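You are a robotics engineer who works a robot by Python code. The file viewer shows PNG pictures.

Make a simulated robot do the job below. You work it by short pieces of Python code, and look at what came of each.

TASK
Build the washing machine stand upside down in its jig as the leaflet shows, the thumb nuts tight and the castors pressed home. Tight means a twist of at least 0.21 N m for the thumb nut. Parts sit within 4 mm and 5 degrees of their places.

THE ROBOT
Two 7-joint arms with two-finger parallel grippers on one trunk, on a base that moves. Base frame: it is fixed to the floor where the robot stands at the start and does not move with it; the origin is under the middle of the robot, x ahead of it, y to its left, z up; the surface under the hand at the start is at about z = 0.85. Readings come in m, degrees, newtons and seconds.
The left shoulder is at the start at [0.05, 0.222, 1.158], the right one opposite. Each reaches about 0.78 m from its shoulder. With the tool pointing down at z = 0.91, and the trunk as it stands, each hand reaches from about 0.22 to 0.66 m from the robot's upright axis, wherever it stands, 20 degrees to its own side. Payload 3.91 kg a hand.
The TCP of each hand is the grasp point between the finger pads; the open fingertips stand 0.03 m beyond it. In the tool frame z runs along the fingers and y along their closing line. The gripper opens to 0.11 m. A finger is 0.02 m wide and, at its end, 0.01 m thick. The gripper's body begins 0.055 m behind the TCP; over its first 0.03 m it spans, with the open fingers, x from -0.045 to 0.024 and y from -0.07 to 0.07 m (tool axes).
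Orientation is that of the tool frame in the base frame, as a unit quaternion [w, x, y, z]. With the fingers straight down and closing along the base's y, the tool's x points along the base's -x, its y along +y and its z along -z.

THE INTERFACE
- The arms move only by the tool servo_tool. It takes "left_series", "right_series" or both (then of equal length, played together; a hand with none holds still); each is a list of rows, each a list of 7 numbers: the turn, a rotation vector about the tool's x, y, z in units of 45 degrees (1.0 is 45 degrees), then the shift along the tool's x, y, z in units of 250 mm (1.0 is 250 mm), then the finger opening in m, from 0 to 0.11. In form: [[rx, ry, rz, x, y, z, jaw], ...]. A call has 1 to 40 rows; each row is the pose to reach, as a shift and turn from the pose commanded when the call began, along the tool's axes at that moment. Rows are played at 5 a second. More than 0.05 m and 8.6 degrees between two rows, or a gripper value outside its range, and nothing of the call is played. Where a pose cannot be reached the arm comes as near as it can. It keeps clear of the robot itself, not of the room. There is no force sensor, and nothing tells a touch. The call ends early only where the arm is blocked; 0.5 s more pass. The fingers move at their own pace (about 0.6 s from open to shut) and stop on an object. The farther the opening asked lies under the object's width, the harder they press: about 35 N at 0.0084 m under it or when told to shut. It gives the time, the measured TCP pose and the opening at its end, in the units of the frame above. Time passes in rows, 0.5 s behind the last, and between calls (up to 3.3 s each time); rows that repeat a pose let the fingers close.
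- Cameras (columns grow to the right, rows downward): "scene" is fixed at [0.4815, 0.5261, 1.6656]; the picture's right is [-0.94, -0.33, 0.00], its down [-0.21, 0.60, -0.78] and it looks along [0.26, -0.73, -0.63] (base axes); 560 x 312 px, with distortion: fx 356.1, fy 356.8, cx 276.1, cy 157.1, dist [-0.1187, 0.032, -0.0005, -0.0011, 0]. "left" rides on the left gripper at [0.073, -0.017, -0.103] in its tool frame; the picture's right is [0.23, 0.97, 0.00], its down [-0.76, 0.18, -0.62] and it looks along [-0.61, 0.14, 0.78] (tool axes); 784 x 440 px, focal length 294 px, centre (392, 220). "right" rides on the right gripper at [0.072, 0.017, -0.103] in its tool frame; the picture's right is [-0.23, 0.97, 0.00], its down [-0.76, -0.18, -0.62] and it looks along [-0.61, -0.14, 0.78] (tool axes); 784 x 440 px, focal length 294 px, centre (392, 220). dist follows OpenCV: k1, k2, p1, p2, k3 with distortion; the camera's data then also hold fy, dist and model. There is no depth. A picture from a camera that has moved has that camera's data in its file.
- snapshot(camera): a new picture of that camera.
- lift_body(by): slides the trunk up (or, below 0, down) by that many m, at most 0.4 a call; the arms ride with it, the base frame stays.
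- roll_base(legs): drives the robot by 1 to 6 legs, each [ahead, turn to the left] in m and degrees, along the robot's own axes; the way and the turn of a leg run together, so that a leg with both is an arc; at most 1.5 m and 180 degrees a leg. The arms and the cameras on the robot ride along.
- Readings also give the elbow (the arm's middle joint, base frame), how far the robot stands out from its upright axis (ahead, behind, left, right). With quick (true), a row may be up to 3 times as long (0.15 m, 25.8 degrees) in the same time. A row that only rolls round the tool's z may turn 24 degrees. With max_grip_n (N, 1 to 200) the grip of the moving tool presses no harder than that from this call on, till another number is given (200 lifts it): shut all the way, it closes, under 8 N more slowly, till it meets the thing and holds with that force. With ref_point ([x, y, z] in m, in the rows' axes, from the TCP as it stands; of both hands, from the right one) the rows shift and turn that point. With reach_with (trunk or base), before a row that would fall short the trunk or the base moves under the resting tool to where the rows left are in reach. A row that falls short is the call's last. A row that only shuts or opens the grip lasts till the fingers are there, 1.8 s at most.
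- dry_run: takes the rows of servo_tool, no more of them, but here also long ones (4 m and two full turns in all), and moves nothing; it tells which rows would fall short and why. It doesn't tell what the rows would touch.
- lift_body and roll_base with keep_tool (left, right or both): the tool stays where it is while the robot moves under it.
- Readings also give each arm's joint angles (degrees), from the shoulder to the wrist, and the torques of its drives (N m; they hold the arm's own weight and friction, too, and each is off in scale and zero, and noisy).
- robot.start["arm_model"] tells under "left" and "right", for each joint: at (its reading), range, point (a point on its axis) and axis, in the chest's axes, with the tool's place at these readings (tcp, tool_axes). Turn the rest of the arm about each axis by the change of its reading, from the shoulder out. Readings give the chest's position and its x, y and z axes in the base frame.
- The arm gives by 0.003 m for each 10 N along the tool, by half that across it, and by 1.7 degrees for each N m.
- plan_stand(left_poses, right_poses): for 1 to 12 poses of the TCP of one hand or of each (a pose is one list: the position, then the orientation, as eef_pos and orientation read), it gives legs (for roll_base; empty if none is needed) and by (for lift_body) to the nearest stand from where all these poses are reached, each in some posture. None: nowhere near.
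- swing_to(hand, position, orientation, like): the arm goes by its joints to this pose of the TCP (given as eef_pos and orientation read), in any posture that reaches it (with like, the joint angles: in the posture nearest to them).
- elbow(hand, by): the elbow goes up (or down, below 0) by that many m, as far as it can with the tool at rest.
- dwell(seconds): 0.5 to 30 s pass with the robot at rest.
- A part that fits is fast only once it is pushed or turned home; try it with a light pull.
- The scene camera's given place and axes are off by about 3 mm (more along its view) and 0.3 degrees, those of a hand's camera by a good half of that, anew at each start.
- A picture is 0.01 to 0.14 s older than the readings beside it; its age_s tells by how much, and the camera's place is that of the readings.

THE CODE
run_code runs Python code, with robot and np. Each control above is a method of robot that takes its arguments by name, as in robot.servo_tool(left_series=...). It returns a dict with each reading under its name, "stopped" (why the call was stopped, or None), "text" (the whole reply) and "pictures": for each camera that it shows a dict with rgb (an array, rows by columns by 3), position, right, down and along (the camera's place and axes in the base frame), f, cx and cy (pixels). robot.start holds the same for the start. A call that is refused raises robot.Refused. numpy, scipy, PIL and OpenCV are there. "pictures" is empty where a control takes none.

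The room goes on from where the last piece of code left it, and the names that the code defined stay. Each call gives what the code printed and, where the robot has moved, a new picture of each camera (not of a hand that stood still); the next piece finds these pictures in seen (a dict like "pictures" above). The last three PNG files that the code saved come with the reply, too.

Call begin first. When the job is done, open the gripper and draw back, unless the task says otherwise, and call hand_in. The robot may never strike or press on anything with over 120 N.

Request:
begin()

```text
The code runs in /workdir/runs/start0.
time: 0.0
left_eef_pos: [0.4039, -0.0159, 1.129]
left_orientation: [0.0, -0.001, 1.0, 0.0]
left_width: 0.1101
left_joint angles: [118.1, 10.6, -94.5, 86.0, -62.5, 92.8, -104.9]
left_joint torques: [13.3, 1.27, 5.06, -2.36, 0.04, 0.01, -0.04]
left_elbow: [0.3099, 0.2567, 1.2944]
right_eef_pos: [0.3093, -0.3488, 1.0596]
right_orientation: [-0.001, 0.0, 1.0, 0.0]
right_width: 0.1099
right_joint angles: [50.1, 82.0, -27.1, 125.9, -80.2, 111.8, -137.1]
right_joint torques: [5.79, 5.57, 4.79, -0.8, 0.04, -0.01, 0.02]
right_elbow: [0.0991, -0.5174, 1.1385]
trunk travel left (down, up): [-0.4, 0.082]
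robot x, y, heading: [-0.0015, 0.0009, -0.1]
stands out: [0.449, 0.293, 0.314, 0.582]
chest position: [0.0001, -0.0005, 1.1579]
chest axes: [[1.0, 0.0, 0.0], [0.0, 1.0, 0.0], [0.0, 0.0, 1.0]]
at 0 s; pictures: scene, right, left
```

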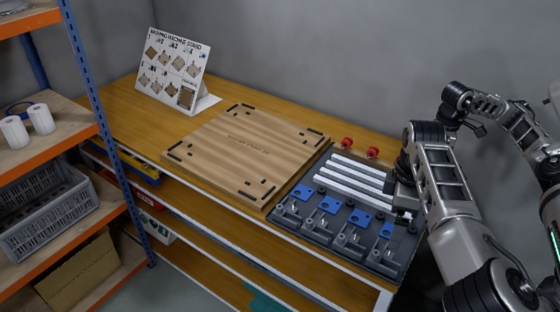

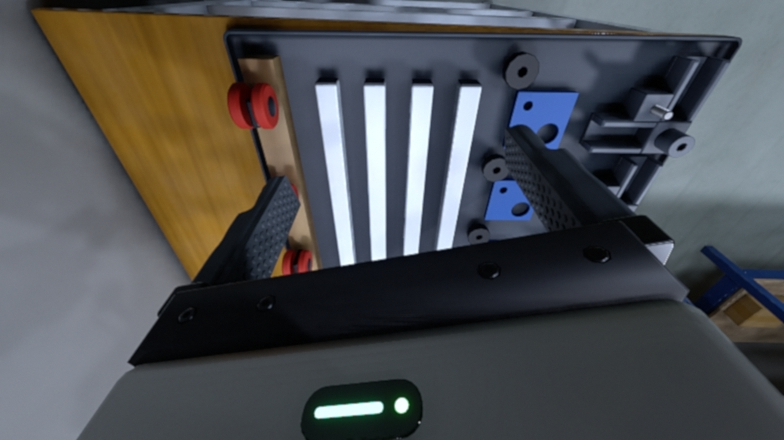

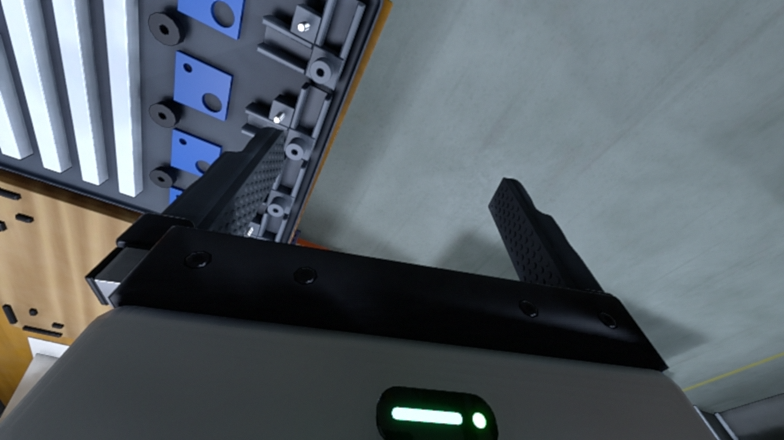

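```python
import numpy as np, cv2, json
from PIL import Image
s=robot.start
print(s.keys())
for k,v in s.items():
    if k not in('pictures','text'): print(k,v)
for c,p in s['pictures'].items():
    print(c,{k:(v if k!='rgb' else v.shape) for k,v in p.items()})
im=s['pictures']['scene']['rgb']
Image.fromarray(im).resize((1680,936),Image.LANCZOS).save('scene_big.png')
Image.fromarray(im[15:125,125:235]).resize((1100,1100),Image.LANCZOS).save('leaf.png')
```

```text
dict_keys(['stopped', 'text', 'time', 'left_eef_pos', 'left_orientation', 'left_width', 'left_joint angles', 'left_joint torques', 'left_elbow', 'right_eef_pos', 'right_orientation', 'right_width', 'right_joint angles', 'right_joint torques', 'right_elbow', 'trunk travel left (down, up)', 'robot x, y, heading', 'stands out', 'chest position', 'chest axes', 'pictures', 'arm_model'])
stopped None
time 0.0
left_eef_pos [0.4039, -0.0159, 1.129]
left_orientation [0.0, -0.001, 1.0, 0.0]
left_width 0.1101
left_joint angles [118.1, 10.6, -94.5, 86.0, -62.5, 92.8, -104.9]
left_joint torques [13.3, 1.27, 5.06, -2.36, 0.04, 0.01, -0.04]
left_elbow [0.3099, 0.2567, 1.2944]
right_eef_pos [0.3093, -0.3488, 1.0596]
right_orientation [-0.001, 0.0, 1.0, 0.0]
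right_width 0.1099
right_joint angles [50.1, 82.0, -27.1, 125.9, -80.2, 111.8, -137.1]
right_joint torques [5.79, 5.57, 4.79, -0.8, 0.04, -0.01, 0.02]
right_elbow [0.0991, -0.5174, 1.1385]
trunk travel left (down, up) [-0.4, 0.082]
robot x, y, heading [-0.0015, 0.0009, -0.1]
stands out [0.449, 0.293, 0.314, 0.582]
chest position [0.0001, -0.0005, 1.1579]
chest axes [[1.0, 0.0, 0.0], [0.0, 1.0, 0.0], [0.0, 0.0, 1.0]]
arm_model {'left': {'at': [118.12, 10.62, -94.47, 86.01, -62.54, 92.82, -104.91], 'range': [[-66.0, 170.0], [-23.0, 147.0], [-147.0, 147.0], [2.0, 144.0], [-164.0, 164.0], [-115.0, 115.0], [-172.0, 172.0]], 'point': [[0.05, 0.1578, 0.0], [0.05, 0.2222, 0.0], [0.1274, 0.2387, 0.0414], [0.3119, 0.2575, 0.1382], [0.3528, 0.1736, 0.1521], [0.4034, -0.0153, 0.1619], [0.4035, -0.0153, 0.1069]], 'axis': [[0.0, -1.0, 0.0], [-0.4714, 0.0, 0.8819], [-0.8668, -0.1843, -0.4633], [0.4573, 0.0765, -0.886], [-0.2586, 0.9647, -0.0501], [0.9659, 0.2589, 0.0004], [-0.0006, 0.0008, 1.0]], 'slides': [False, False, False, False, False, False, False], 'tcp': [0.4035, -0.0155, -0.0281], 'tool_axes': [[-1.0, -0.0018, -0.0006], [-0.0018, 1.0, -0.0008], [0.0006, -0.0008, -1.0]]}, 'right': {'at': [50.08, 81.99, -27.08, 125.94, -80.17, 111.8, -137.06], 'range': [[-66.0, 170.0], [-23.0, 147.0], [-147.0, 147.0], [2.0, 144.0], [-164.0, 164.0], [-115.0, 115.0], [-172.0, 172.0]], 'point': [[0.05, -0.1578, 0.0], [0.05, -0.2222, 0.0], [0.0595, -0.3106, -0.008], [0.1002, -0.5157, -0.0187], [0.1753, -0.4727, 0.0186], [0.3084, -0.3488, 0.0914], [0.3084, -0.3488, 0.0364]], 'axis': [[0.0, -1.0, 0.0], [-0.6417, 0.0, -0.767], [0.1069, -0.9902, -0.0895], [-0.3842, -0.1241, 0.9149], [0.6797, 0.6326, 0.3713], [-0.6812, 0.7321, -0.0001], [0.0, -0.0001, -1.0]], 'slides': [False, False, False, False, False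, False, False], 'tcp': [0.3084, -0.3488, -0.0986], 'tool_axes': [[-1.0, -0.0001, 0.0], [-0.0001, 1.0, -0.0001], [0.0, -0.0001, -1.0]]}}
scene {'position': array([0.4815, 0.5261, 1.6656]), 'right': array([-0.943 , -0.3329,  0.    ]), 'down': array([-0.2101,  0.5951, -0.7757]), 'along': array([ 0.2583, -0.7315, -0.631 ]), 'f': 356.1, 'cx': 276.1, 'cy': 157.1, 'fy': 356.8, 'dist': array([-0.1187,  0.032 , -0.0005, -0.0011,  0.    ]), 'model': 'radial', 'age_s': 0.076, 'rgb': (312, 560, 3)}
right {'position': array([ 0.2364, -0.3321,  1.1626]), 'right': array([ 2.263e-01,  9.741e-01, -3.000e-04]), 'down': array([ 0.7614, -0.1768,  0.6237]), 'along': array([ 0.6074, -0.1414, -0.7816]), 'f': 294.2, 'cx': 392.0, 'cy': 220.0, 'age_s': 0.029, 'rgb': (440, 784, 3)}
left {'position': array([ 0.3314, -0.0327,  1.2329]), 'right': array([-2.285e-01,  9.735e-01, -7.000e-04]), 'down': array([0.7608, 0.179 , 0.6237]), 'along': array([ 0.6074,  0.142 , -0.7816]), 'f': 294.2, 'cx': 392.0, 'cy': 220.0, 'age_s': 0.047, 'rgb': (440, 784, 3)}
at 0 s; pictures: scene_big.png, leaf.png
```

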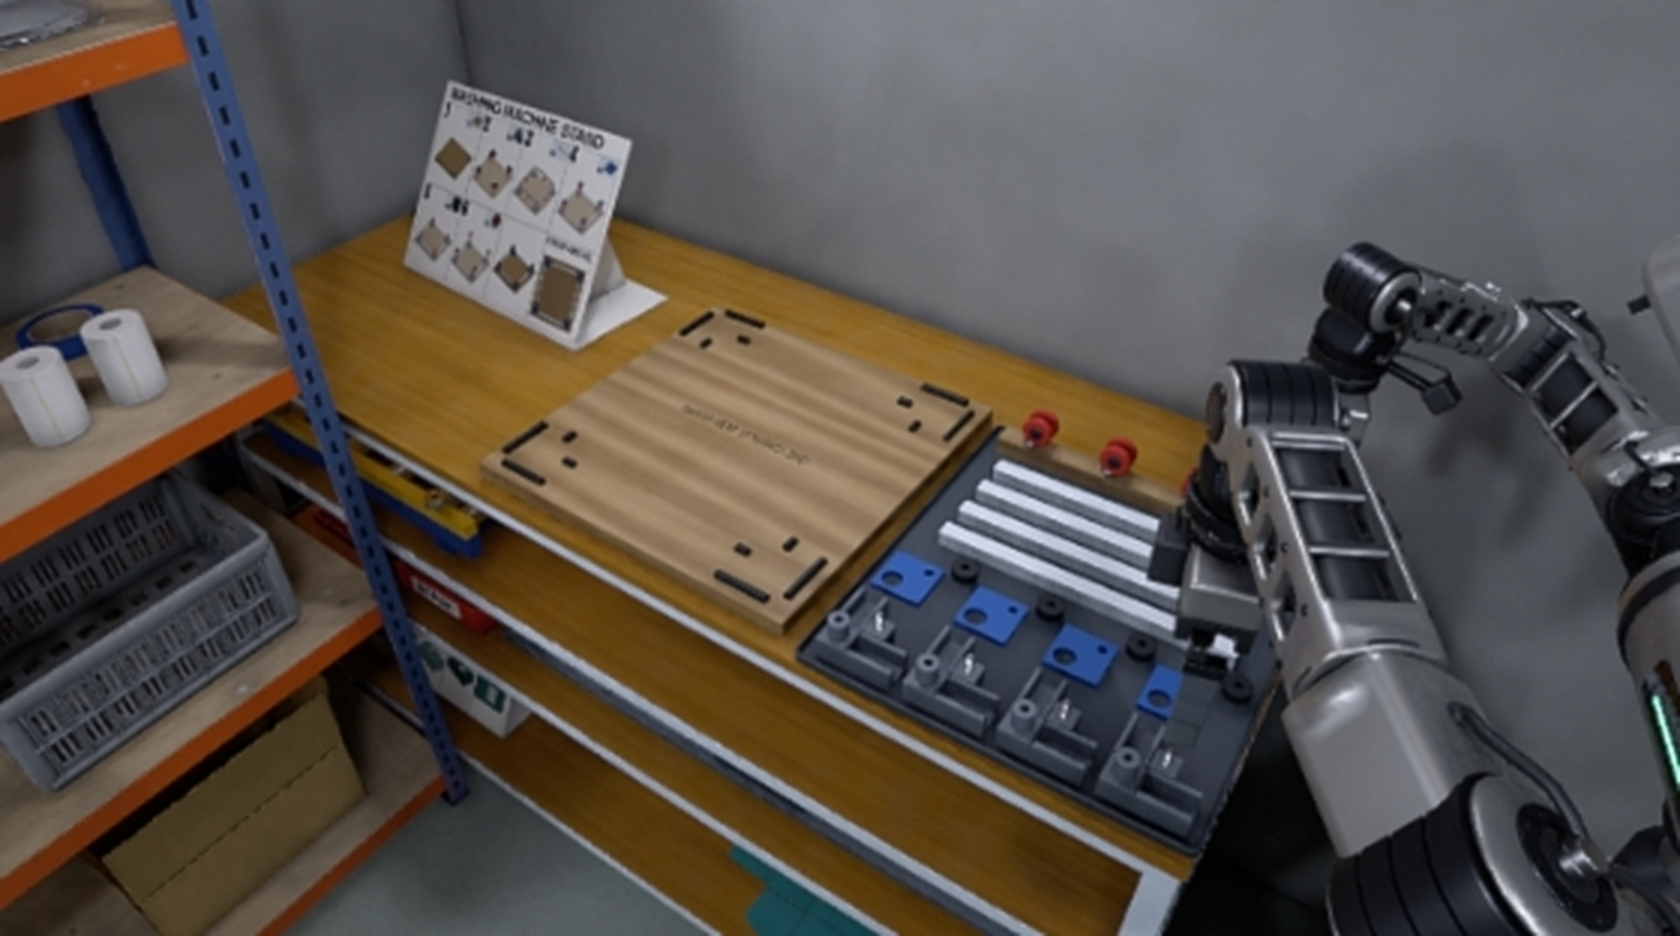

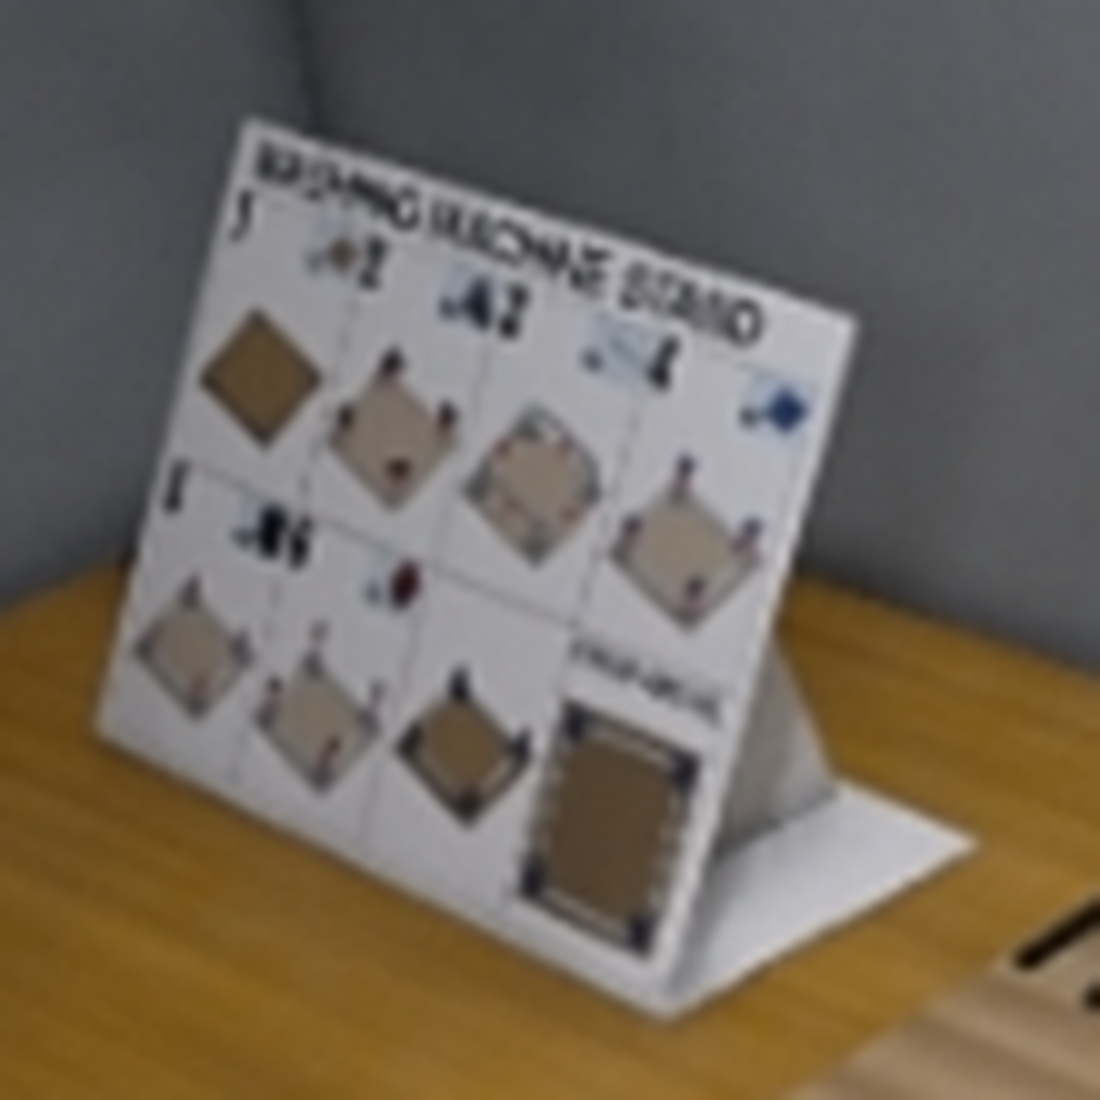

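```python
from scipy.spatial.transform import Rotation as Rot
def ray(p,u,v):
    if 'dist' in p and p.get('dist') is not None:
        K=np.array([[p['f'],0,p['cx']],[0,p.get('fy',p['f']),p['cy']],[0,0,1]])
        x,y=cv2.undistortPoints(np.array([[[u,v]]],float),K,np.array(p['dist']))[0,0]
    else:
        x=(u-p['cx'])/p['f']; y=(v-p['cy'])/p['f']
    d=np.array(p['along'])+x*np.array(p['right'])+y*np.array(p['down'])
    return np.array(p['position']),d/np.linalg.norm(d)
def onz(p,u,v,z):
    o,d=ray(p,u,v); return o+d*(z-o[2])/d[2]
def proj(p,X):
    X=np.atleast_2d(X)-np.array(p['position'])
    c=np.stack([X@p['right'],X@p['down'],X@p['along']],1)
    x=c[:,0]/c[:,2];y=c[:,1]/c[:,2]
    if 'dist' in p and p.get('dist') is not None:
        k1,k2,p1,p2,k3=p['dist'];r2=x*x+y*y;f=1+k1*r2+k2*r2*r2+k3*r2**3
        x,y=x*f+2*p1*x*y+p2*(r2+2*x*x),y*f+p1*(r2+2*y*y)+2*p2*x*y
    return np.stack([p['cx']+p['f']*x,p['cy']+p.get('fy',p['f'])*y],1)
np.set_printoptions(precision=4,suppress=True,linewidth=160)
sc=s['pictures']['scene']
for n,(u,v,z) in dict(jigA=(483,465,.868),jigB=(718,305,.868),jigC=(992,410,.868),jigD=(782,617,.868),trayA=(800,658,.855),trayB=(1198,855,.855),trayC=(1000,428,.855),
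   leafL=(405,263,.85),leafR=(575,350,.85),leafback=(665,298,.85),tabfront1=(1190,880,.85),tabfront0=(300,405,.85),tabback=(1205,420,.85),tabback0=(620,218,.85),tabcorner=(225,300,.85),
   c1=(840,625,.88),c4=(1128,762,.88),cast1=(1040,428,.9),cast2=(1118,458,.9),post=(455,800,0),shelfcorner=(295,380,1.0)).items():
    print(n,onz(sc,u/3,v/3,z))
```

```text
jigA [ 1.2045 -0.2712  0.868 ]
jigB [ 1.0894 -0.709   0.868 ]
jigC [ 0.652  -0.5849  0.868 ]
jigD [ 0.7744 -0.1622  0.868 ]
trayA [ 0.7421 -0.1277  0.855 ]
trayB [ 0.3435 -0.0306  0.855 ]
trayC [ 0.6366 -0.5682  0.855 ]
leafL [ 1.6478 -0.6971  0.85  ]
leafR [ 1.2445 -0.5563  0.85  ]
leafback [ 1.1882 -0.7297  0.85  ]
tabfront1 [ 0.3469 -0.0077  0.85  ]
tabfront0 [ 1.5345 -0.3153  0.85  ]
tabback [ 0.386  -0.6833  0.85  ]
tabback0 [ 1.3862 -0.9534  0.85  ]
tabcorner [ 1.8567 -0.5056  0.85  ]
c1 [ 0.7118 -0.1609  0.88  ]
c4 [ 0.4168 -0.0888  0.88  ]
cast1 [ 0.5823 -0.5237  0.9   ]
cast2 [ 0.4849 -0.4968  0.9   ]
post [ 1.4896 -0.2822  0.    ]
shelfcorner [ 1.3813 -0.1983  1.    ]
at 0 s; pictures: none, as the robot has not moved
```

```python
ST={k:v for k,v in s.items() if k!='pictures'}
def q2R(q): return Rot.from_quat([q[1],q[2],q[3],q[0]]).as_matrix()
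def R2q(R):
    q=Rot.from_matrix(R).as_quat(); return [float(q[3]),float(q[0]),float(q[1]),float(q[2])]
def meas(h): return np.array(ST[h+'_eef_pos']),q2R(ST[h+'_orientation'])
CMD={h:meas(h) for h in('left','right')}
JAW={'left':0.11,'right':0.11}
PICS={}
def upd(r,reset=()):
    for k,v in r.items():
        if k!='pictures': ST[k]=v
    for c,p in (r.get('pictures') or {}).items(): PICS[c]=p
    for h in reset: CMD[h]=meas(h)
    if r.get('stopped'): print('STOPPED:',r['stopped'])
    return r
def Rz(a): return Rot.from_euler('z',a,degrees=True).as_matrix()
def Ry(a): return Rot.from_euler('y',a,degrees=True).as_matrix()
def Rx(a): return Rot.from_euler('x',a,degrees=True).as_matrix()
R0=np.diag([-1.,1,-1])
def down(yaw,tilt=0,roll=0):
    # yaw: heading (camera sits behind, looks towards yaw); tilt>0: fingers point outward along yaw
    return Rz(yaw)@Ry(-tilt)@Rx(roll)@R0
def interp(p0,R0_,p1,R1,step=0.04,ang=8.0,n=None):
    rv=Rot.from_matrix(R0_.T@R1).as_rotvec()
    if n is None: n=max(1,int(np.ceil(max(np.linalg.norm(p1-p0)/step,np.degrees(np.linalg.norm(rv))/ang))))
    return [(p0+(p1-p0)*i/n,R0_@Rot.from_rotvec(rv*i/n).as_matrix()) for i in range(1,n+1)]
def rows_of(h,poses,jaws):
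    p0,Rc=CMD[h]
    return [[float(x) for x in list(Rot.from_matrix(Rc.T@R).as_rotvec()/np.radians(45))+list(Rc.T@(p-p0)/0.25)+[j]] for (p,R),j in zip(poses,jaws)]
def play(h,poses,jaws=None,**kw):
    if jaws is None: jaws=[JAW[h]]*len(poses)
    i=0;r=None
    while i<len(poses):
        # keep each call under 170 degrees of turn
        n=0
        while i+n<len(poses) and n<40 and np.degrees(Rot.from_matrix(CMD[h][1].T@poses[i+n][1]).magnitude())<165: n+=1
        ch=poses[i:i+n];js=jaws[i:i+n]
        r=robot.servo_tool(**{h+'_series':rows_of(h,ch,js)},**kw);upd(r)
        JAW[h]=js[-1]
        if r.get('stopped'):
            CMD[h]=meas(h);print(r['text'][:600]);return r
        CMD[h]=(np.array(ch[-1][0]),ch[-1][1]);i+=n
    return r
def err(h):
    p,R=meas(h);pc,Rc=CMD[h]
    return (p-pc)*1000,np.degrees(Rot.from_matrix(R@Rc.T).as_rotvec())
def show(h):
    e,a=err(h)
    print(h,'pos',meas(h)[0],'err mm',np.round(e,1),'deg',np.round(a,1),'w',ST[h+'_width'],'q',ST[h+'_joint angles'],'t',ST['time'])
def go(h,p=None,R=None,jaw=None,step=0.04,ang=8.0,via=(),quiet=False,**kw):
    p0,Rc=CMD[h];poses=[]
    for (pp,RR) in list(via)+[(p,R)]:
        pp=p0 if pp is None else np.array(pp,float);RR=Rc if RR is None else RR
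        poses+=interp(p0,Rc,pp,RR,step,ang);p0,Rc=pp,RR
    r=play(h,poses,[JAW[h] if jaw is None else jaw]*len(poses),**kw)
    if not quiet: show(h)
    return r
def dry(h,p,R):
    r=robot.dry_run(**{h+'_series':rows_of(h,interp(*CMD[h],np.array(p,float),R)[:40],[JAW[h]]*40)});return r['text']
def snap(c):
    r=robot.snapshot(camera=c);p=r['pictures'][c];PICS[c]=p;return p
def save(p,name,box=None,k=1):
    im=p['rgb'] if isinstance(p,dict) else p
    if box: im=im[box[1]:box[3],box[0]:box[2]]
    Image.fromarray(im).resize((int(im.shape[1]*k),int(im.shape[0]*k)),Image.LANCZOS).save(name)
print(dry('left',[0.42,0.12,1.2],down(0,50)))
r=go('left',[0.42,0.12,1.2],down(0,50))
print(r['text']);print(r['pictures'].keys())
```

```text
every row is in reach
left pos [0.4196 0.1204 1.2005] err mm [-0.4  0.4  0.5] deg [-0.1 -0.2 -0. ] w 0.1101 q [134.2, 41.4, -98.4, 127.4, -101.1, 82.9, -92.9] t 1.9
time: 1.9
left_eef_pos: [0.4196, 0.1204, 1.2005]
left_orientation: [0.424, 0.0, 0.906, -0.001]
left_width: 0.1101
left_joint angles: [134.2, 41.4, -98.4, 127.4, -101.1, 82.9, -92.9]
left_joint torques: [8.73, -1.03, 4.57, -3.25, -0.79, -0.11, -0.11]
left_elbow: [0.2215, 0.4034, 1.3183]
right_eef_pos: [0.3093, -0.349, 1.0594]
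right_orientation: [-0.001, 0.0, 1.0, 0.0]
right_width: 0.1099
right_joint angles: [50.0, 82.0, -27.1, 125.9, -80.2, 111.8, -137.1]
right_joint torques: [6.04, 5.04, 4.75, -0.7, 0.0, 0.05, 0.04]
right_elbow: [0.0991, -0.5174, 1.1385]
left joints allow a turn about the tool's z of: [80.0, -270.0]
trunk travel left (down, up): [-0.4, 0.082]
robot x, y, heading: [-0.0015, 0.0009, -0.1]
stands out: [0.449, 0.293, 0.466, 0.583]
chest position: [0.0002, -0.0007, 1.158]
chest axes: [[1.0, 0.0, -0.0001], [0.0, 1.0, 0.0002], [0.0001, -0.0002, 1.0]]
dict_keys([])
at 2 s; pictures: scene, left
```

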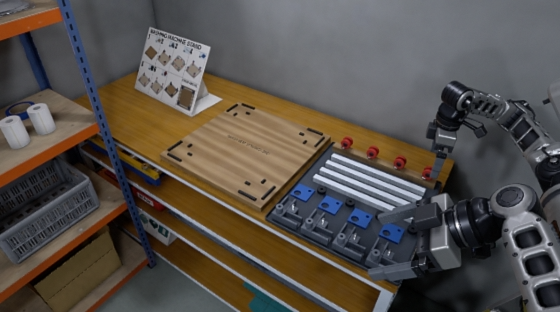

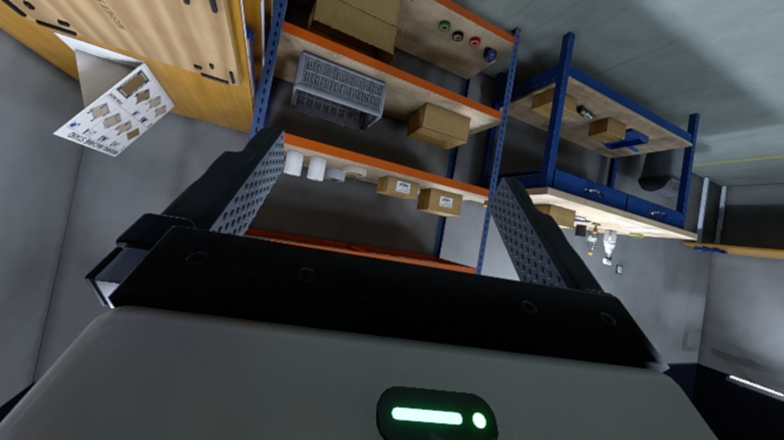

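```python
import time
AM=s['arm_model']
def fk(h,q,chain=False):
    m=AM[h];R=np.eye(3);t=np.zeros(3);pts=[];axs=[]
    for i in range(7):
        a=np.array(m['axis'][i]);a=a/np.linalg.norm(a);p=np.array(m['point'][i])
        pts.append(R@p+t);axs.append(R@a)
        Ri=Rot.from_rotvec(a*np.radians(q[i]-m['at'][i])).as_matrix()
        t=t+R@(p-Ri@p);R=R@Ri
    P=R@np.array(m['tcp'])+t;T=R@np.array(m['tool_axes']).T
    return (P,T,np.array(pts),np.array(axs)) if chain else (P,T)
for h in('left','right'):
    P,T=fk(h,ST[h+'_joint angles']);print(P+ST['chest position'],meas(h)[0]);print(T,meas(h)[1])
print(dry('right',[0.36,-0.2,1.06],down(0,-15)))
r=go('right',[0.36,-0.2,1.06],down(0,-15))
p=snap('right');save(p,'a.png',(0,0,784,300),2)
```

```text
[0.4195 0.1191 1.2004] [0.4196 0.1204 1.2005]
[[-0.6408  0.0002  0.7677]
 [-0.0017  1.     -0.0016]
 [-0.7677 -0.0023 -0.6408]] [[-0.6407  0.0008  0.7678]
 [-0.0008  1.     -0.0018]
 [-0.7678 -0.0018 -0.6407]]
[ 0.3086 -0.3497  1.059 ] [ 0.3093 -0.349   1.0594]
[[-1.      0.0001 -0.0015]
 [ 0.0001  1.     -0.0003]
 [ 0.0015 -0.0003 -1.    ]] [[-1.     0.    -0.002]
 [ 0.     1.     0.   ]
 [ 0.002  0.    -1.   ]]
every row is in reach
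right pos [ 0.3607 -0.1997  1.0604] err mm [0.7 0.3 0.4] deg [-0.1  0.2 -0.1] w 0.1099 q [91.5, 49.0, -75.0, 109.6, -69.3, 111.6, -113.9] t 3.3
at 3 s; pictures: scene, right, a.png
```

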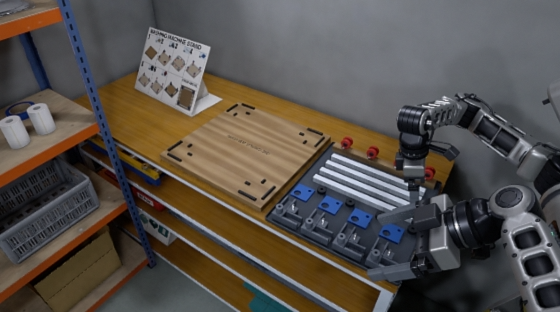

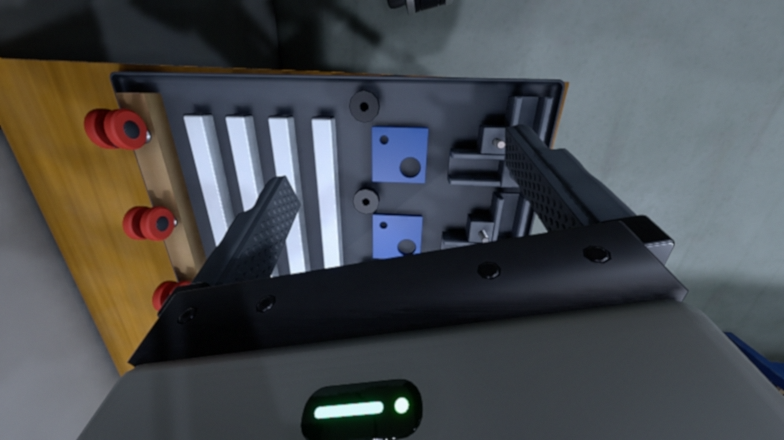

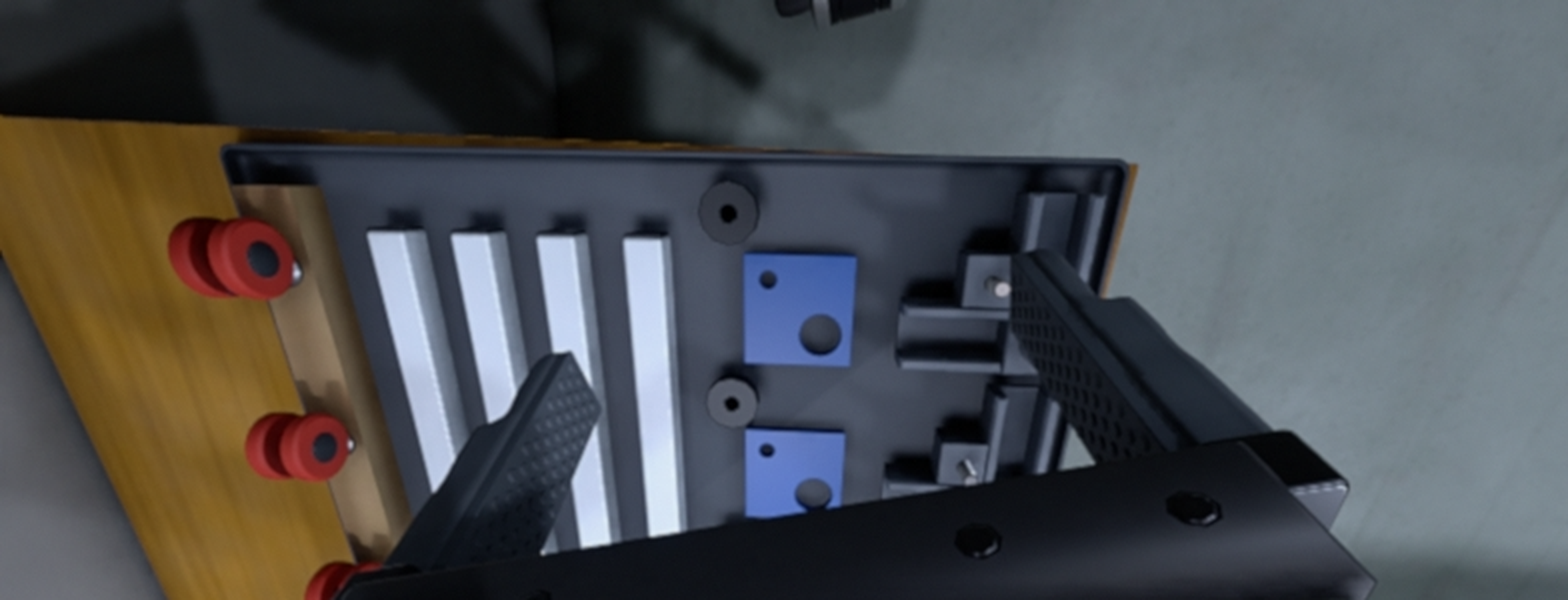

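```python
VIEWS={}
def view(name,h='right'):
    p=dict(snap(h));p['tcp']=meas(h);p['hand']=h;p['w']=ST[h+'_width'];VIEWS[name]=p;return p
view('t0')
go('left',[0.35,0.25,1.2],down(0,50))
go('right',[0.47,-0.13,0.99],down(0,-10));save(view('t1'),'a.png',(0,0,784,300),2)
go('right',[0.47,-0.27,0.99],down(0,-10));save(view('t2'),'b.png',(0,0,784,300),2)
go('right',[0.42,-0.42,1.0],down(0,-5));save(view('t3'),'c.png',(0,0,784,300),2)
```

```text
left pos [0.3492 0.2511 1.2009] err mm [-0.8  1.1  0.9] deg [-0.1 -0.2 -0.3] w 0.1101 q [139.9, 76.4, -93.3, 142.5, -92.8, 87.7, -113.9] t 4.6
right pos [ 0.4696 -0.1304  0.9899] err mm [-0.4 -0.4 -0.1] deg [-0.2 -0.   0. ] w 0.1099 q [90.9, 29.6, -87.8, 83.9, -81.4, 98.6, -124.7] t 5.9
right pos [ 0.4694 -0.2706  0.9879] err mm [-0.6 -0.6 -2.1] deg [-0.  -0.1 -0.1] w 0.1099 q [91.2, 48.5, -88.6, 86.4, -83.2, 100.0, -141.3] t 7.1
right pos [ 0.4206 -0.4215  0.9993] err mm [ 0.6 -1.5 -0.7] deg [-0.   0.2 -0.1] w 0.1099 q [91.1, 72.2, -85.9, 91.9, -87.7, 99.8, -159.9] t 8.3
at 8 s; pictures: scene, right, left, a.png, b.png, c.png
```

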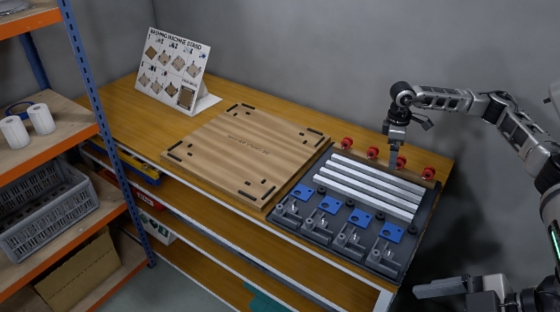

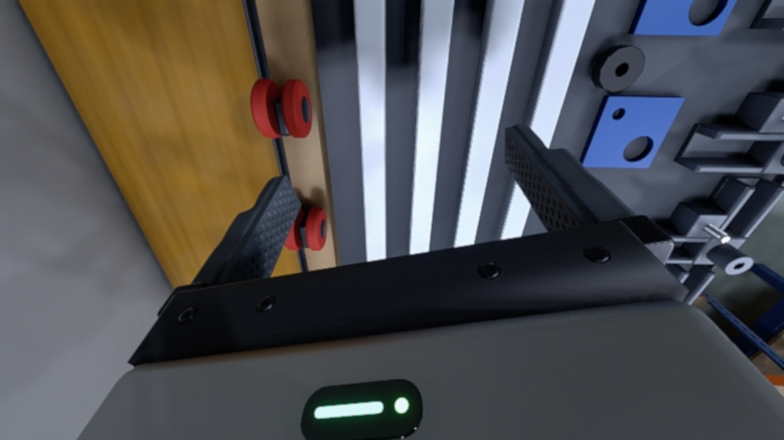

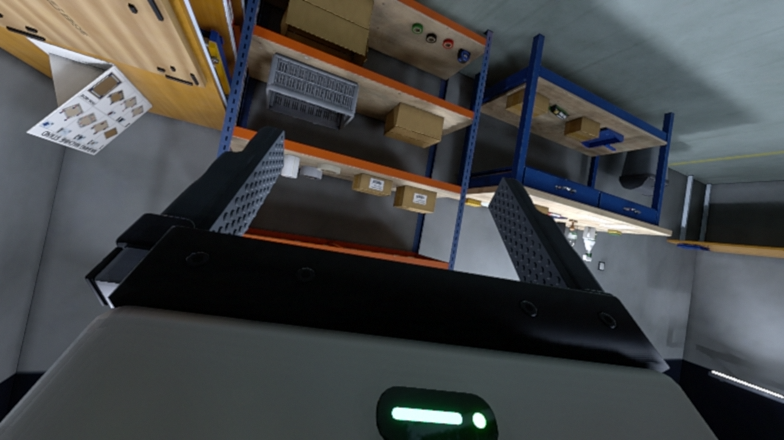

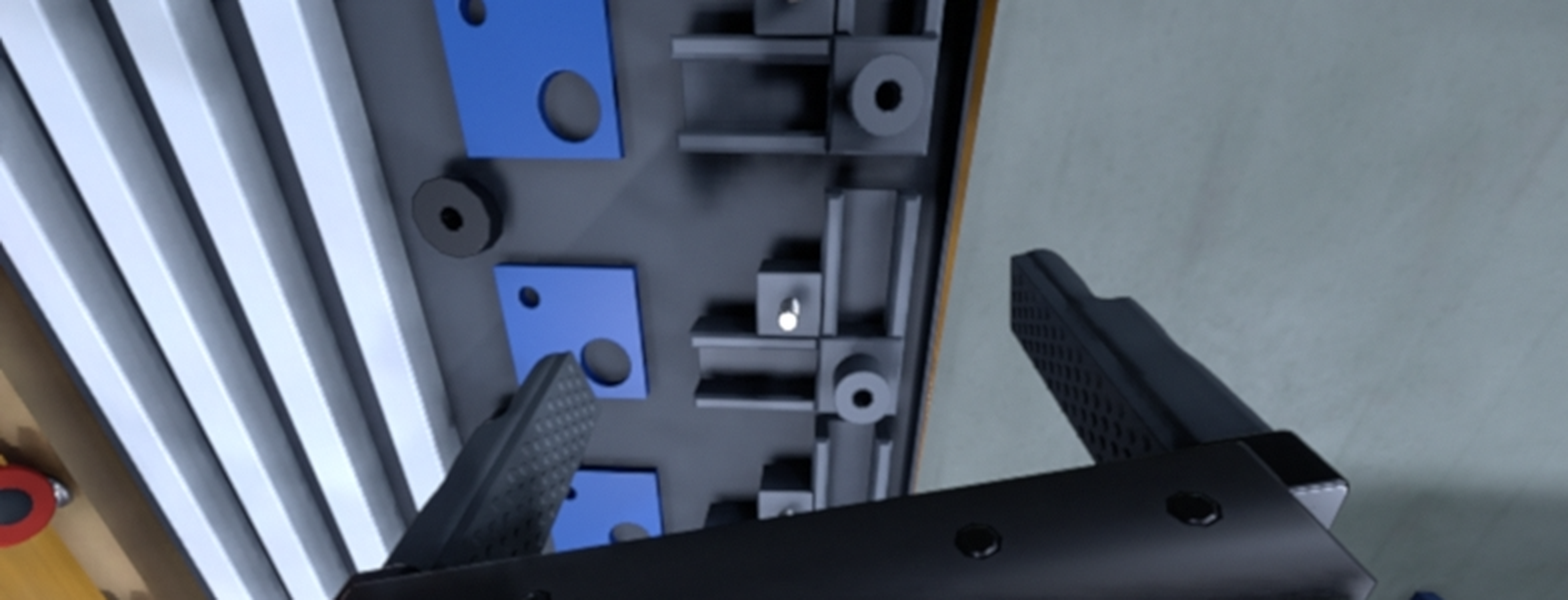

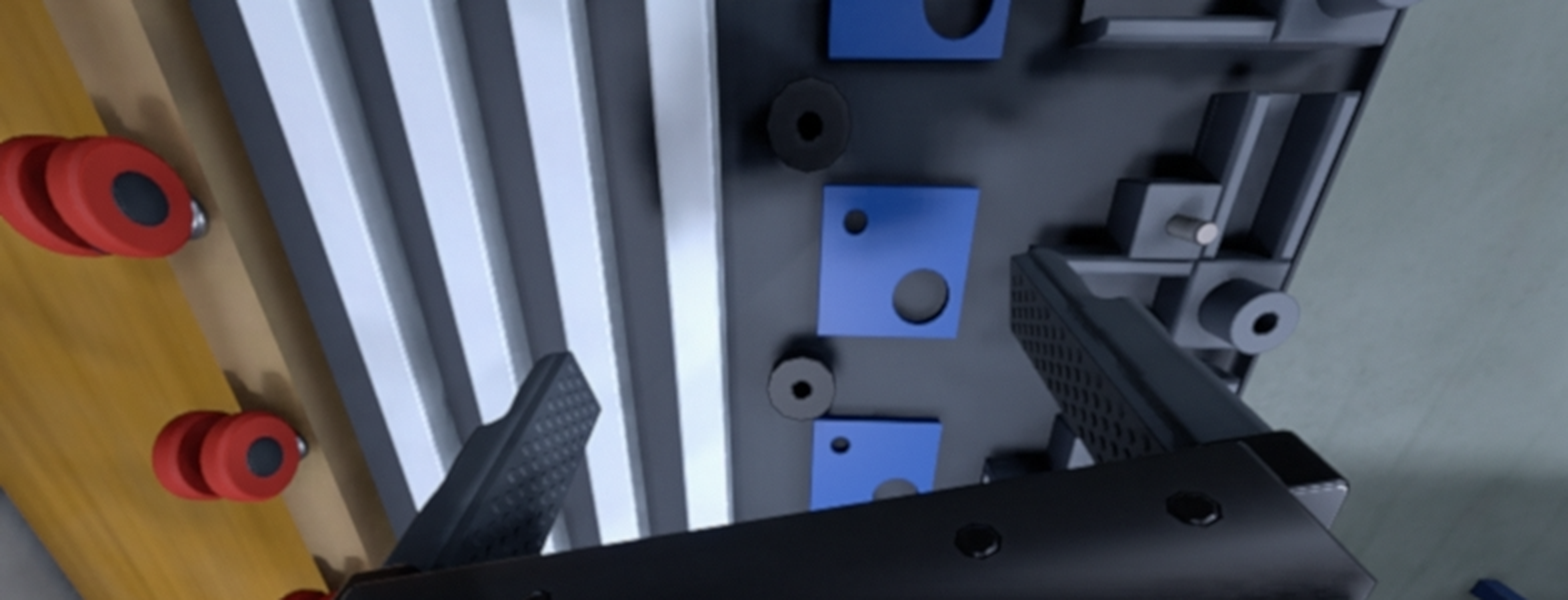

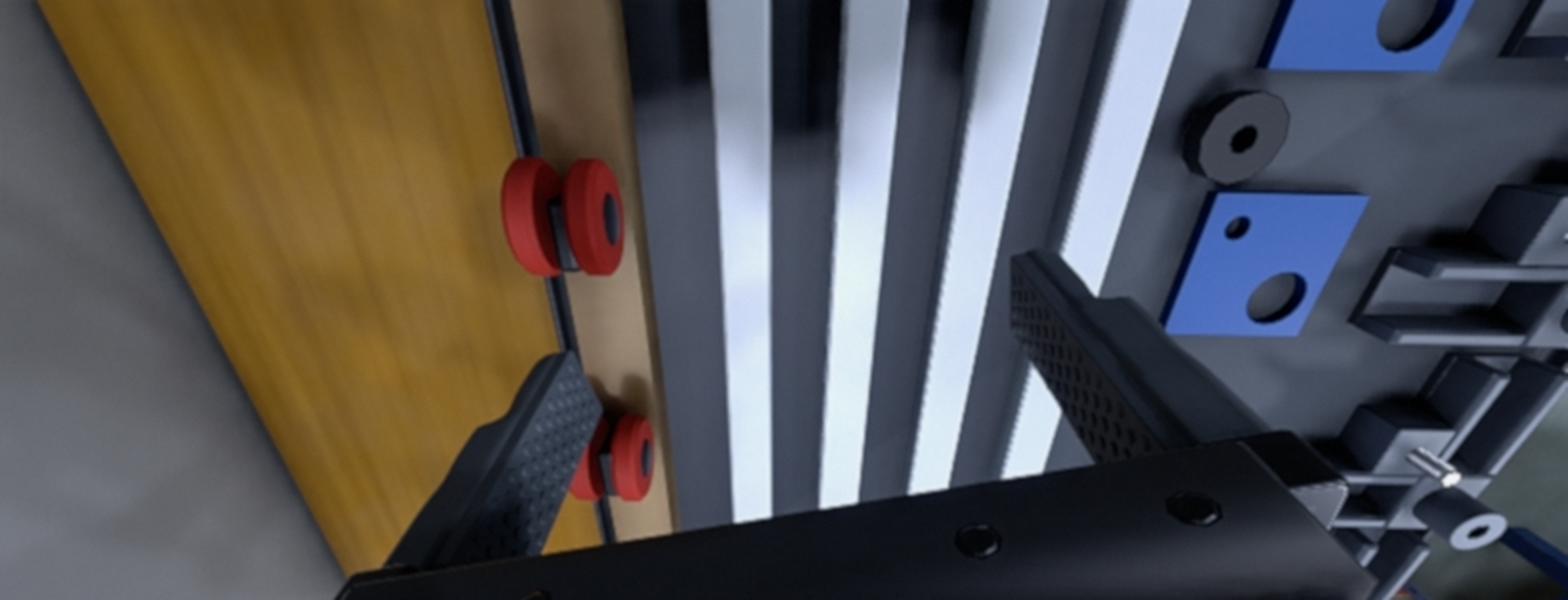

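```python
def tri(obs,k=1):
    A=np.zeros((3,3));b=np.zeros(3)
    for n,u,v in obs:
        o,d=ray(VIEWS[n],(u+.5)/k-.5,(v+.5)/k-.5);M=np.eye(3)-np.outer(d,d);A+=M;b+=M@o
    X=np.linalg.solve(A,b)
    res=[np.round(proj(VIEWS[n],X)[0]-[(u+.5)/k-.5,(v+.5)/k-.5],1).tolist() for n,u,v in obs]
    return X,res
for nm,ob in dict(
 pl1=[('t1',495,265),('t2',825,186),('t3',1214,192)],pl2=[('t1',635,266),('t2',978,188),('t3',1368,196)],pl3=[('t1',648,398),('t2',954,337),('t3',1298,336)],
 hs=[('t1',529,297),('t2',855,221),('t3',1237,227)],hb=[('t1',606,361),('t2',920,296),('t3',1277,297)],
 nut=[('t1',451,218),('t2',809,125),('t3',1244,138)],stud=[('t1',788,320),('t2',1205,232)],boss=[('t1',862,398),('t2',1264,322)],
 blk=[('t1',757,272),('t2',1147,182)],blk2=[('t1',821,272),('t2',1220,184)],wall=[('t1',921,195),('t2',1360,92)],hub=[('t2',140,198),('t3',611,218),('t0',322,448)]).items():
    print(nm,*tri(ob,2))
```

```text
pl1 [ 0.4401 -0.2538  0.8579] [[0.5, 0.9], [-0.7, 0.3], [0.7, -1.2]]
pl2 [ 0.4538 -0.1964  0.8587] [[-0.2, 1.9], [0.5, 0.3], [0.3, -2.3]]
pl3 [ 0.5108 -0.2106  0.8603] [[-0.5, 0.9], [0.9, 0.5], [-0.4, -1.5]]
hs [ 0.4552 -0.2445  0.8603] [[0.1, 0.7], [-0.1, 0.6], [0.4, -1.4]]
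hb [ 0.4898 -0.223   0.8602] [[-0.2, 1.1], [0.3, 0.2], [0.0, -1.4]]
nut [ 0.4186 -0.2549  0.8716] [[0.1, 0.8], [0.1, 0.6], [0.4, -1.5]]
stud [ 0.4772 -0.1349  0.8966] [[0.0, 0.3], [-0.0, -0.3]]
boss [ 0.5121 -0.1138  0.8991] [[0.0, 0.2], [-0.1, -0.3]]
blk [ 0.4618 -0.1443  0.8769] [[-0.1, -0.2], [-0.0, 0.2]]
blk2 [ 0.4674 -0.1205  0.8773] [[0.1, 0.4], [-0.0, -0.5]]
wall [ 0.4487 -0.0805  0.8769] [[0.0, 0.4], [0.0, -0.5]]
hub [ 0.3887 -0.4765  0.9012] [[-0.3, 0.5], [-0.7, -1.8], [0.7, 0.7]]
at 8 s; pictures: none, as the robot has not moved
```

```python
TH=-14.0;RT=Rz(TH)
def W(u,v,z): return RT@np.array([u,v,z],float)
def T(p): return RT.T@np.array(p,float)
def D(yaw=0,tilt=0,roll=0): return down(yaw+TH,tilt,roll)
def ortho(p,u0,u1,v0,v1,z,res=0.0005,grid=0.02,lab=True,marks=()):
    # u to the right, v up (seen from above)
    us=np.arange(u0,u1,res);vs=np.arange(v1,v0,-res)
    U,V=np.meshgrid(us,vs);X=np.stack([U.ravel(),V.ravel(),np.full(U.size,z)],1)@RT.T
    px=proj(p,X).astype(np.float32)
    bad=((X-p['position'])@p['along'])<0.01;px[bad]=-100
    im=cv2.remap(p['rgb'],px[:,0].reshape(U.shape),px[:,1].reshape(U.shape),cv2.INTER_CUBIC)
    if grid:
        for u in np.arange(np.ceil(u0/grid)*grid,u1,grid):
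            x=int(round((u-u0)/res))
            for v in np.arange(np.ceil(v0/grid)*grid,v1,grid):
                y=int(round((v1-v)/res));cv2.circle(im,(x,y),1,(255,255,0),-1)
            if lab: cv2.putText(im,'%d'%round(u*1000),(x-12,12),cv2.FONT_HERSHEY_SIMPLEX,0.35,(0,255,0),1)
        for v in np.arange(np.ceil(v0/grid)*grid,v1,grid):
            y=int(round((v1-v)/res))
            if lab: cv2.putText(im,'%d'%round(v*1000),(0,y+4),cv2.FONT_HERSHEY_SIMPLEX,0.35,(0,255,0),1)
    return im
go('right',[0.33,-0.2,1.1],down(0,0))
sc=snap('scene')
Image.fromarray(ortho(sc,0.2,1.9,-0.7,0.4,0.855,res=0.0012,grid=0.1)).save('a.png')
print(ST['stands out'])
```

```text
right pos [ 0.328  -0.2     1.1004] err mm [-2.   0.   0.4] deg [-0.2 -0.1 -0.3] w 0.1099 q [106.3, 55.8, -79.2, 124.1, -68.2, 104.6, -107.7] t 10.2
[0.379, 0.293, 0.565, 0.52]
at 10 s; pictures: scene, right, a.png
```

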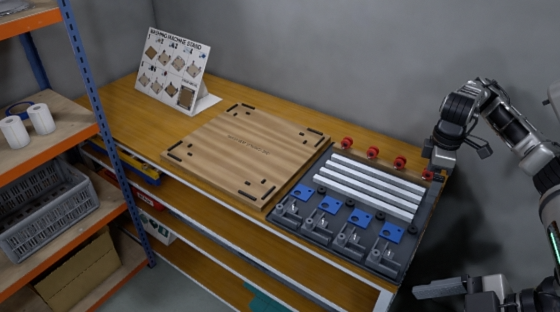

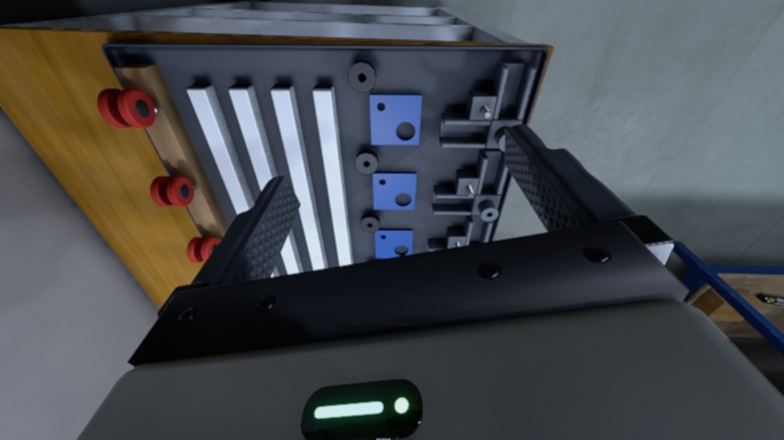

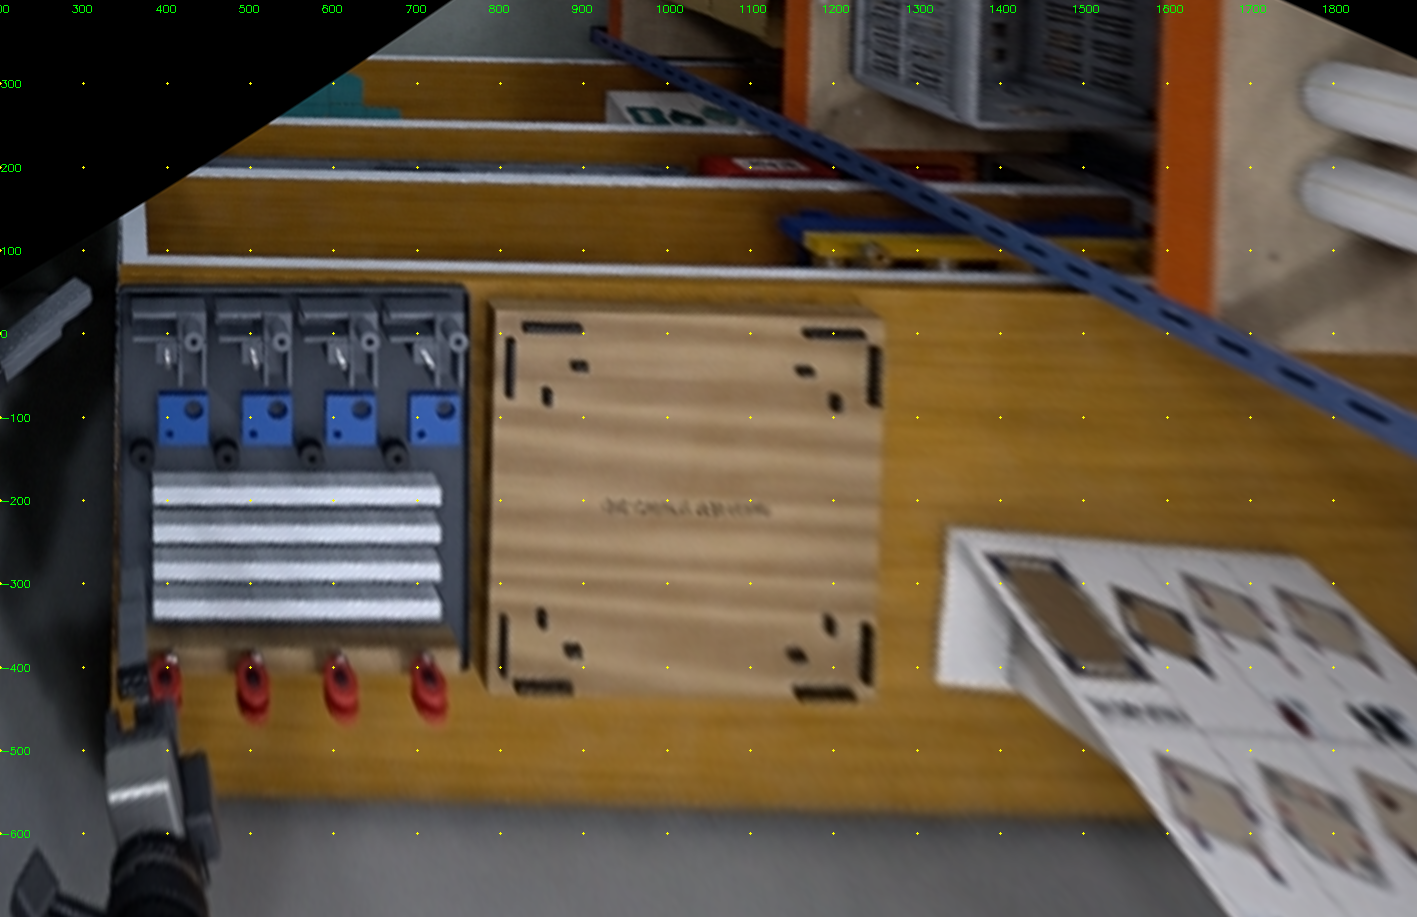

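```python
go('left',[0.36,0.25,1.1],down(0,0))
go('left',[0.36,0.25,1.1],down(90,0));save(view('f1','left'),'a.png')
go('left',[0.36,0.2,1.1],down(190,0));view('f2','left')
print(ST['stands out'])
```

```text
left pos [0.3598 0.2502 1.1008] err mm [-0.2  0.2  0.8] deg [ 0.1  0.1 -0. ] w 0.1101 q [126.6, 61.1, -106.2, 117.6, -67.2, 96.6, -124.8] t 12.0
left pos [0.3592 0.2505 1.1015] err mm [-0.8  0.5  1.5] deg [-0.2  0.1  0.2] w 0.1101 q [134.1, 59.8, -114.9, 117.1, -64.7, 93.3, -36.5] t 14.7
left pos [0.3599 0.2002 1.1004] err mm [-0.1  0.2  0.4] deg [0.1 0.1 0.4] w 0.1101 q [141.5, 47.9, -124.3, 117.5, -58.0, 82.8, 67.5] t 17.7
[0.457, 0.293, 0.502, 0.52]
at 18 s; pictures: scene, left, a.png
```

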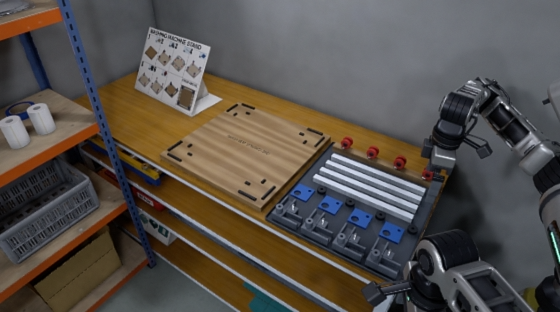

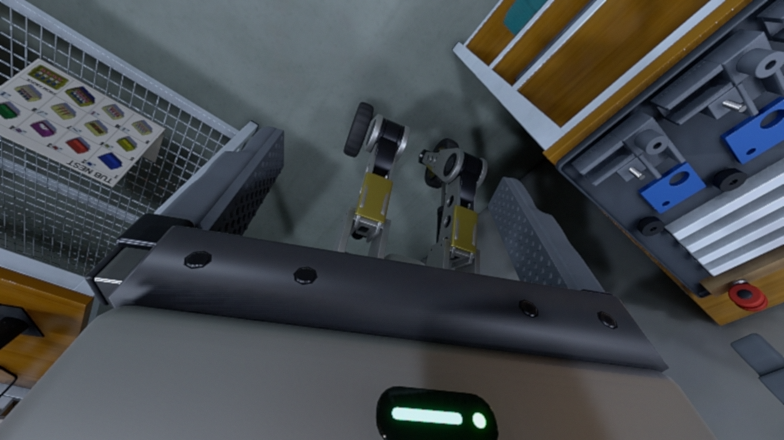

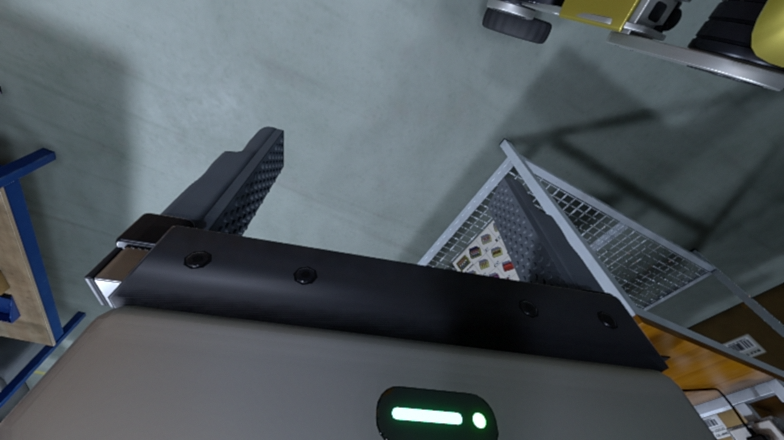

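```python
f1,f2=VIEWS['f1'],VIEWS['f2']
print('cage foot',onz(f1,505,142,0),'cage foot2',onz(f1,693,248,0),'blue bench foot',onz(f1,52,154,0))
print('wheel L',onz(f2,358,130,0.1),onz(f1,517,25,0.1),tri([('f1',517,25),('f2',358,130)]))
print('wheel R',onz(f2,437,165,0.1))
print('bench leg',onz(f2,458,48,0),onz(f2,545,153,0.85))
print('cage top corner',tri([('f1',632,312),('f2',252,123)]))
Image.fromarray(np.hstack([ortho(f1,-0.7,1.5,-0.6,1.8,0,res=0.003,grid=0.2),ortho(f2,-0.7,1.5,-0.6,1.8,0,res=0.003,grid=0.2)])).save('a.png')
```

```text
cage foot [-0.2232  0.5776  0.    ] cage foot2 [-1.5593  0.9156  0.    ] blue bench foot [1.7032 1.0896 0.    ]
wheel L [-0.0266  0.1751  0.1   ] [-0.0301  0.1793  0.1   ] (array([-0.0205,  0.1777,  0.1201]), [[-0.4, -0.8], [-0.6, 0.4]])
wheel R [-0.0372 -0.1777  0.1   ]
bench leg [ 0.3596 -0.0571  0.    ] [ 0.3503 -0.0229  0.85  ]
cage top corner (array([0.4093, 0.1986, 1.2091]), [[-2504.8, 742.0], [535.8, 621.1]])
at 18 s; pictures: a.png
```

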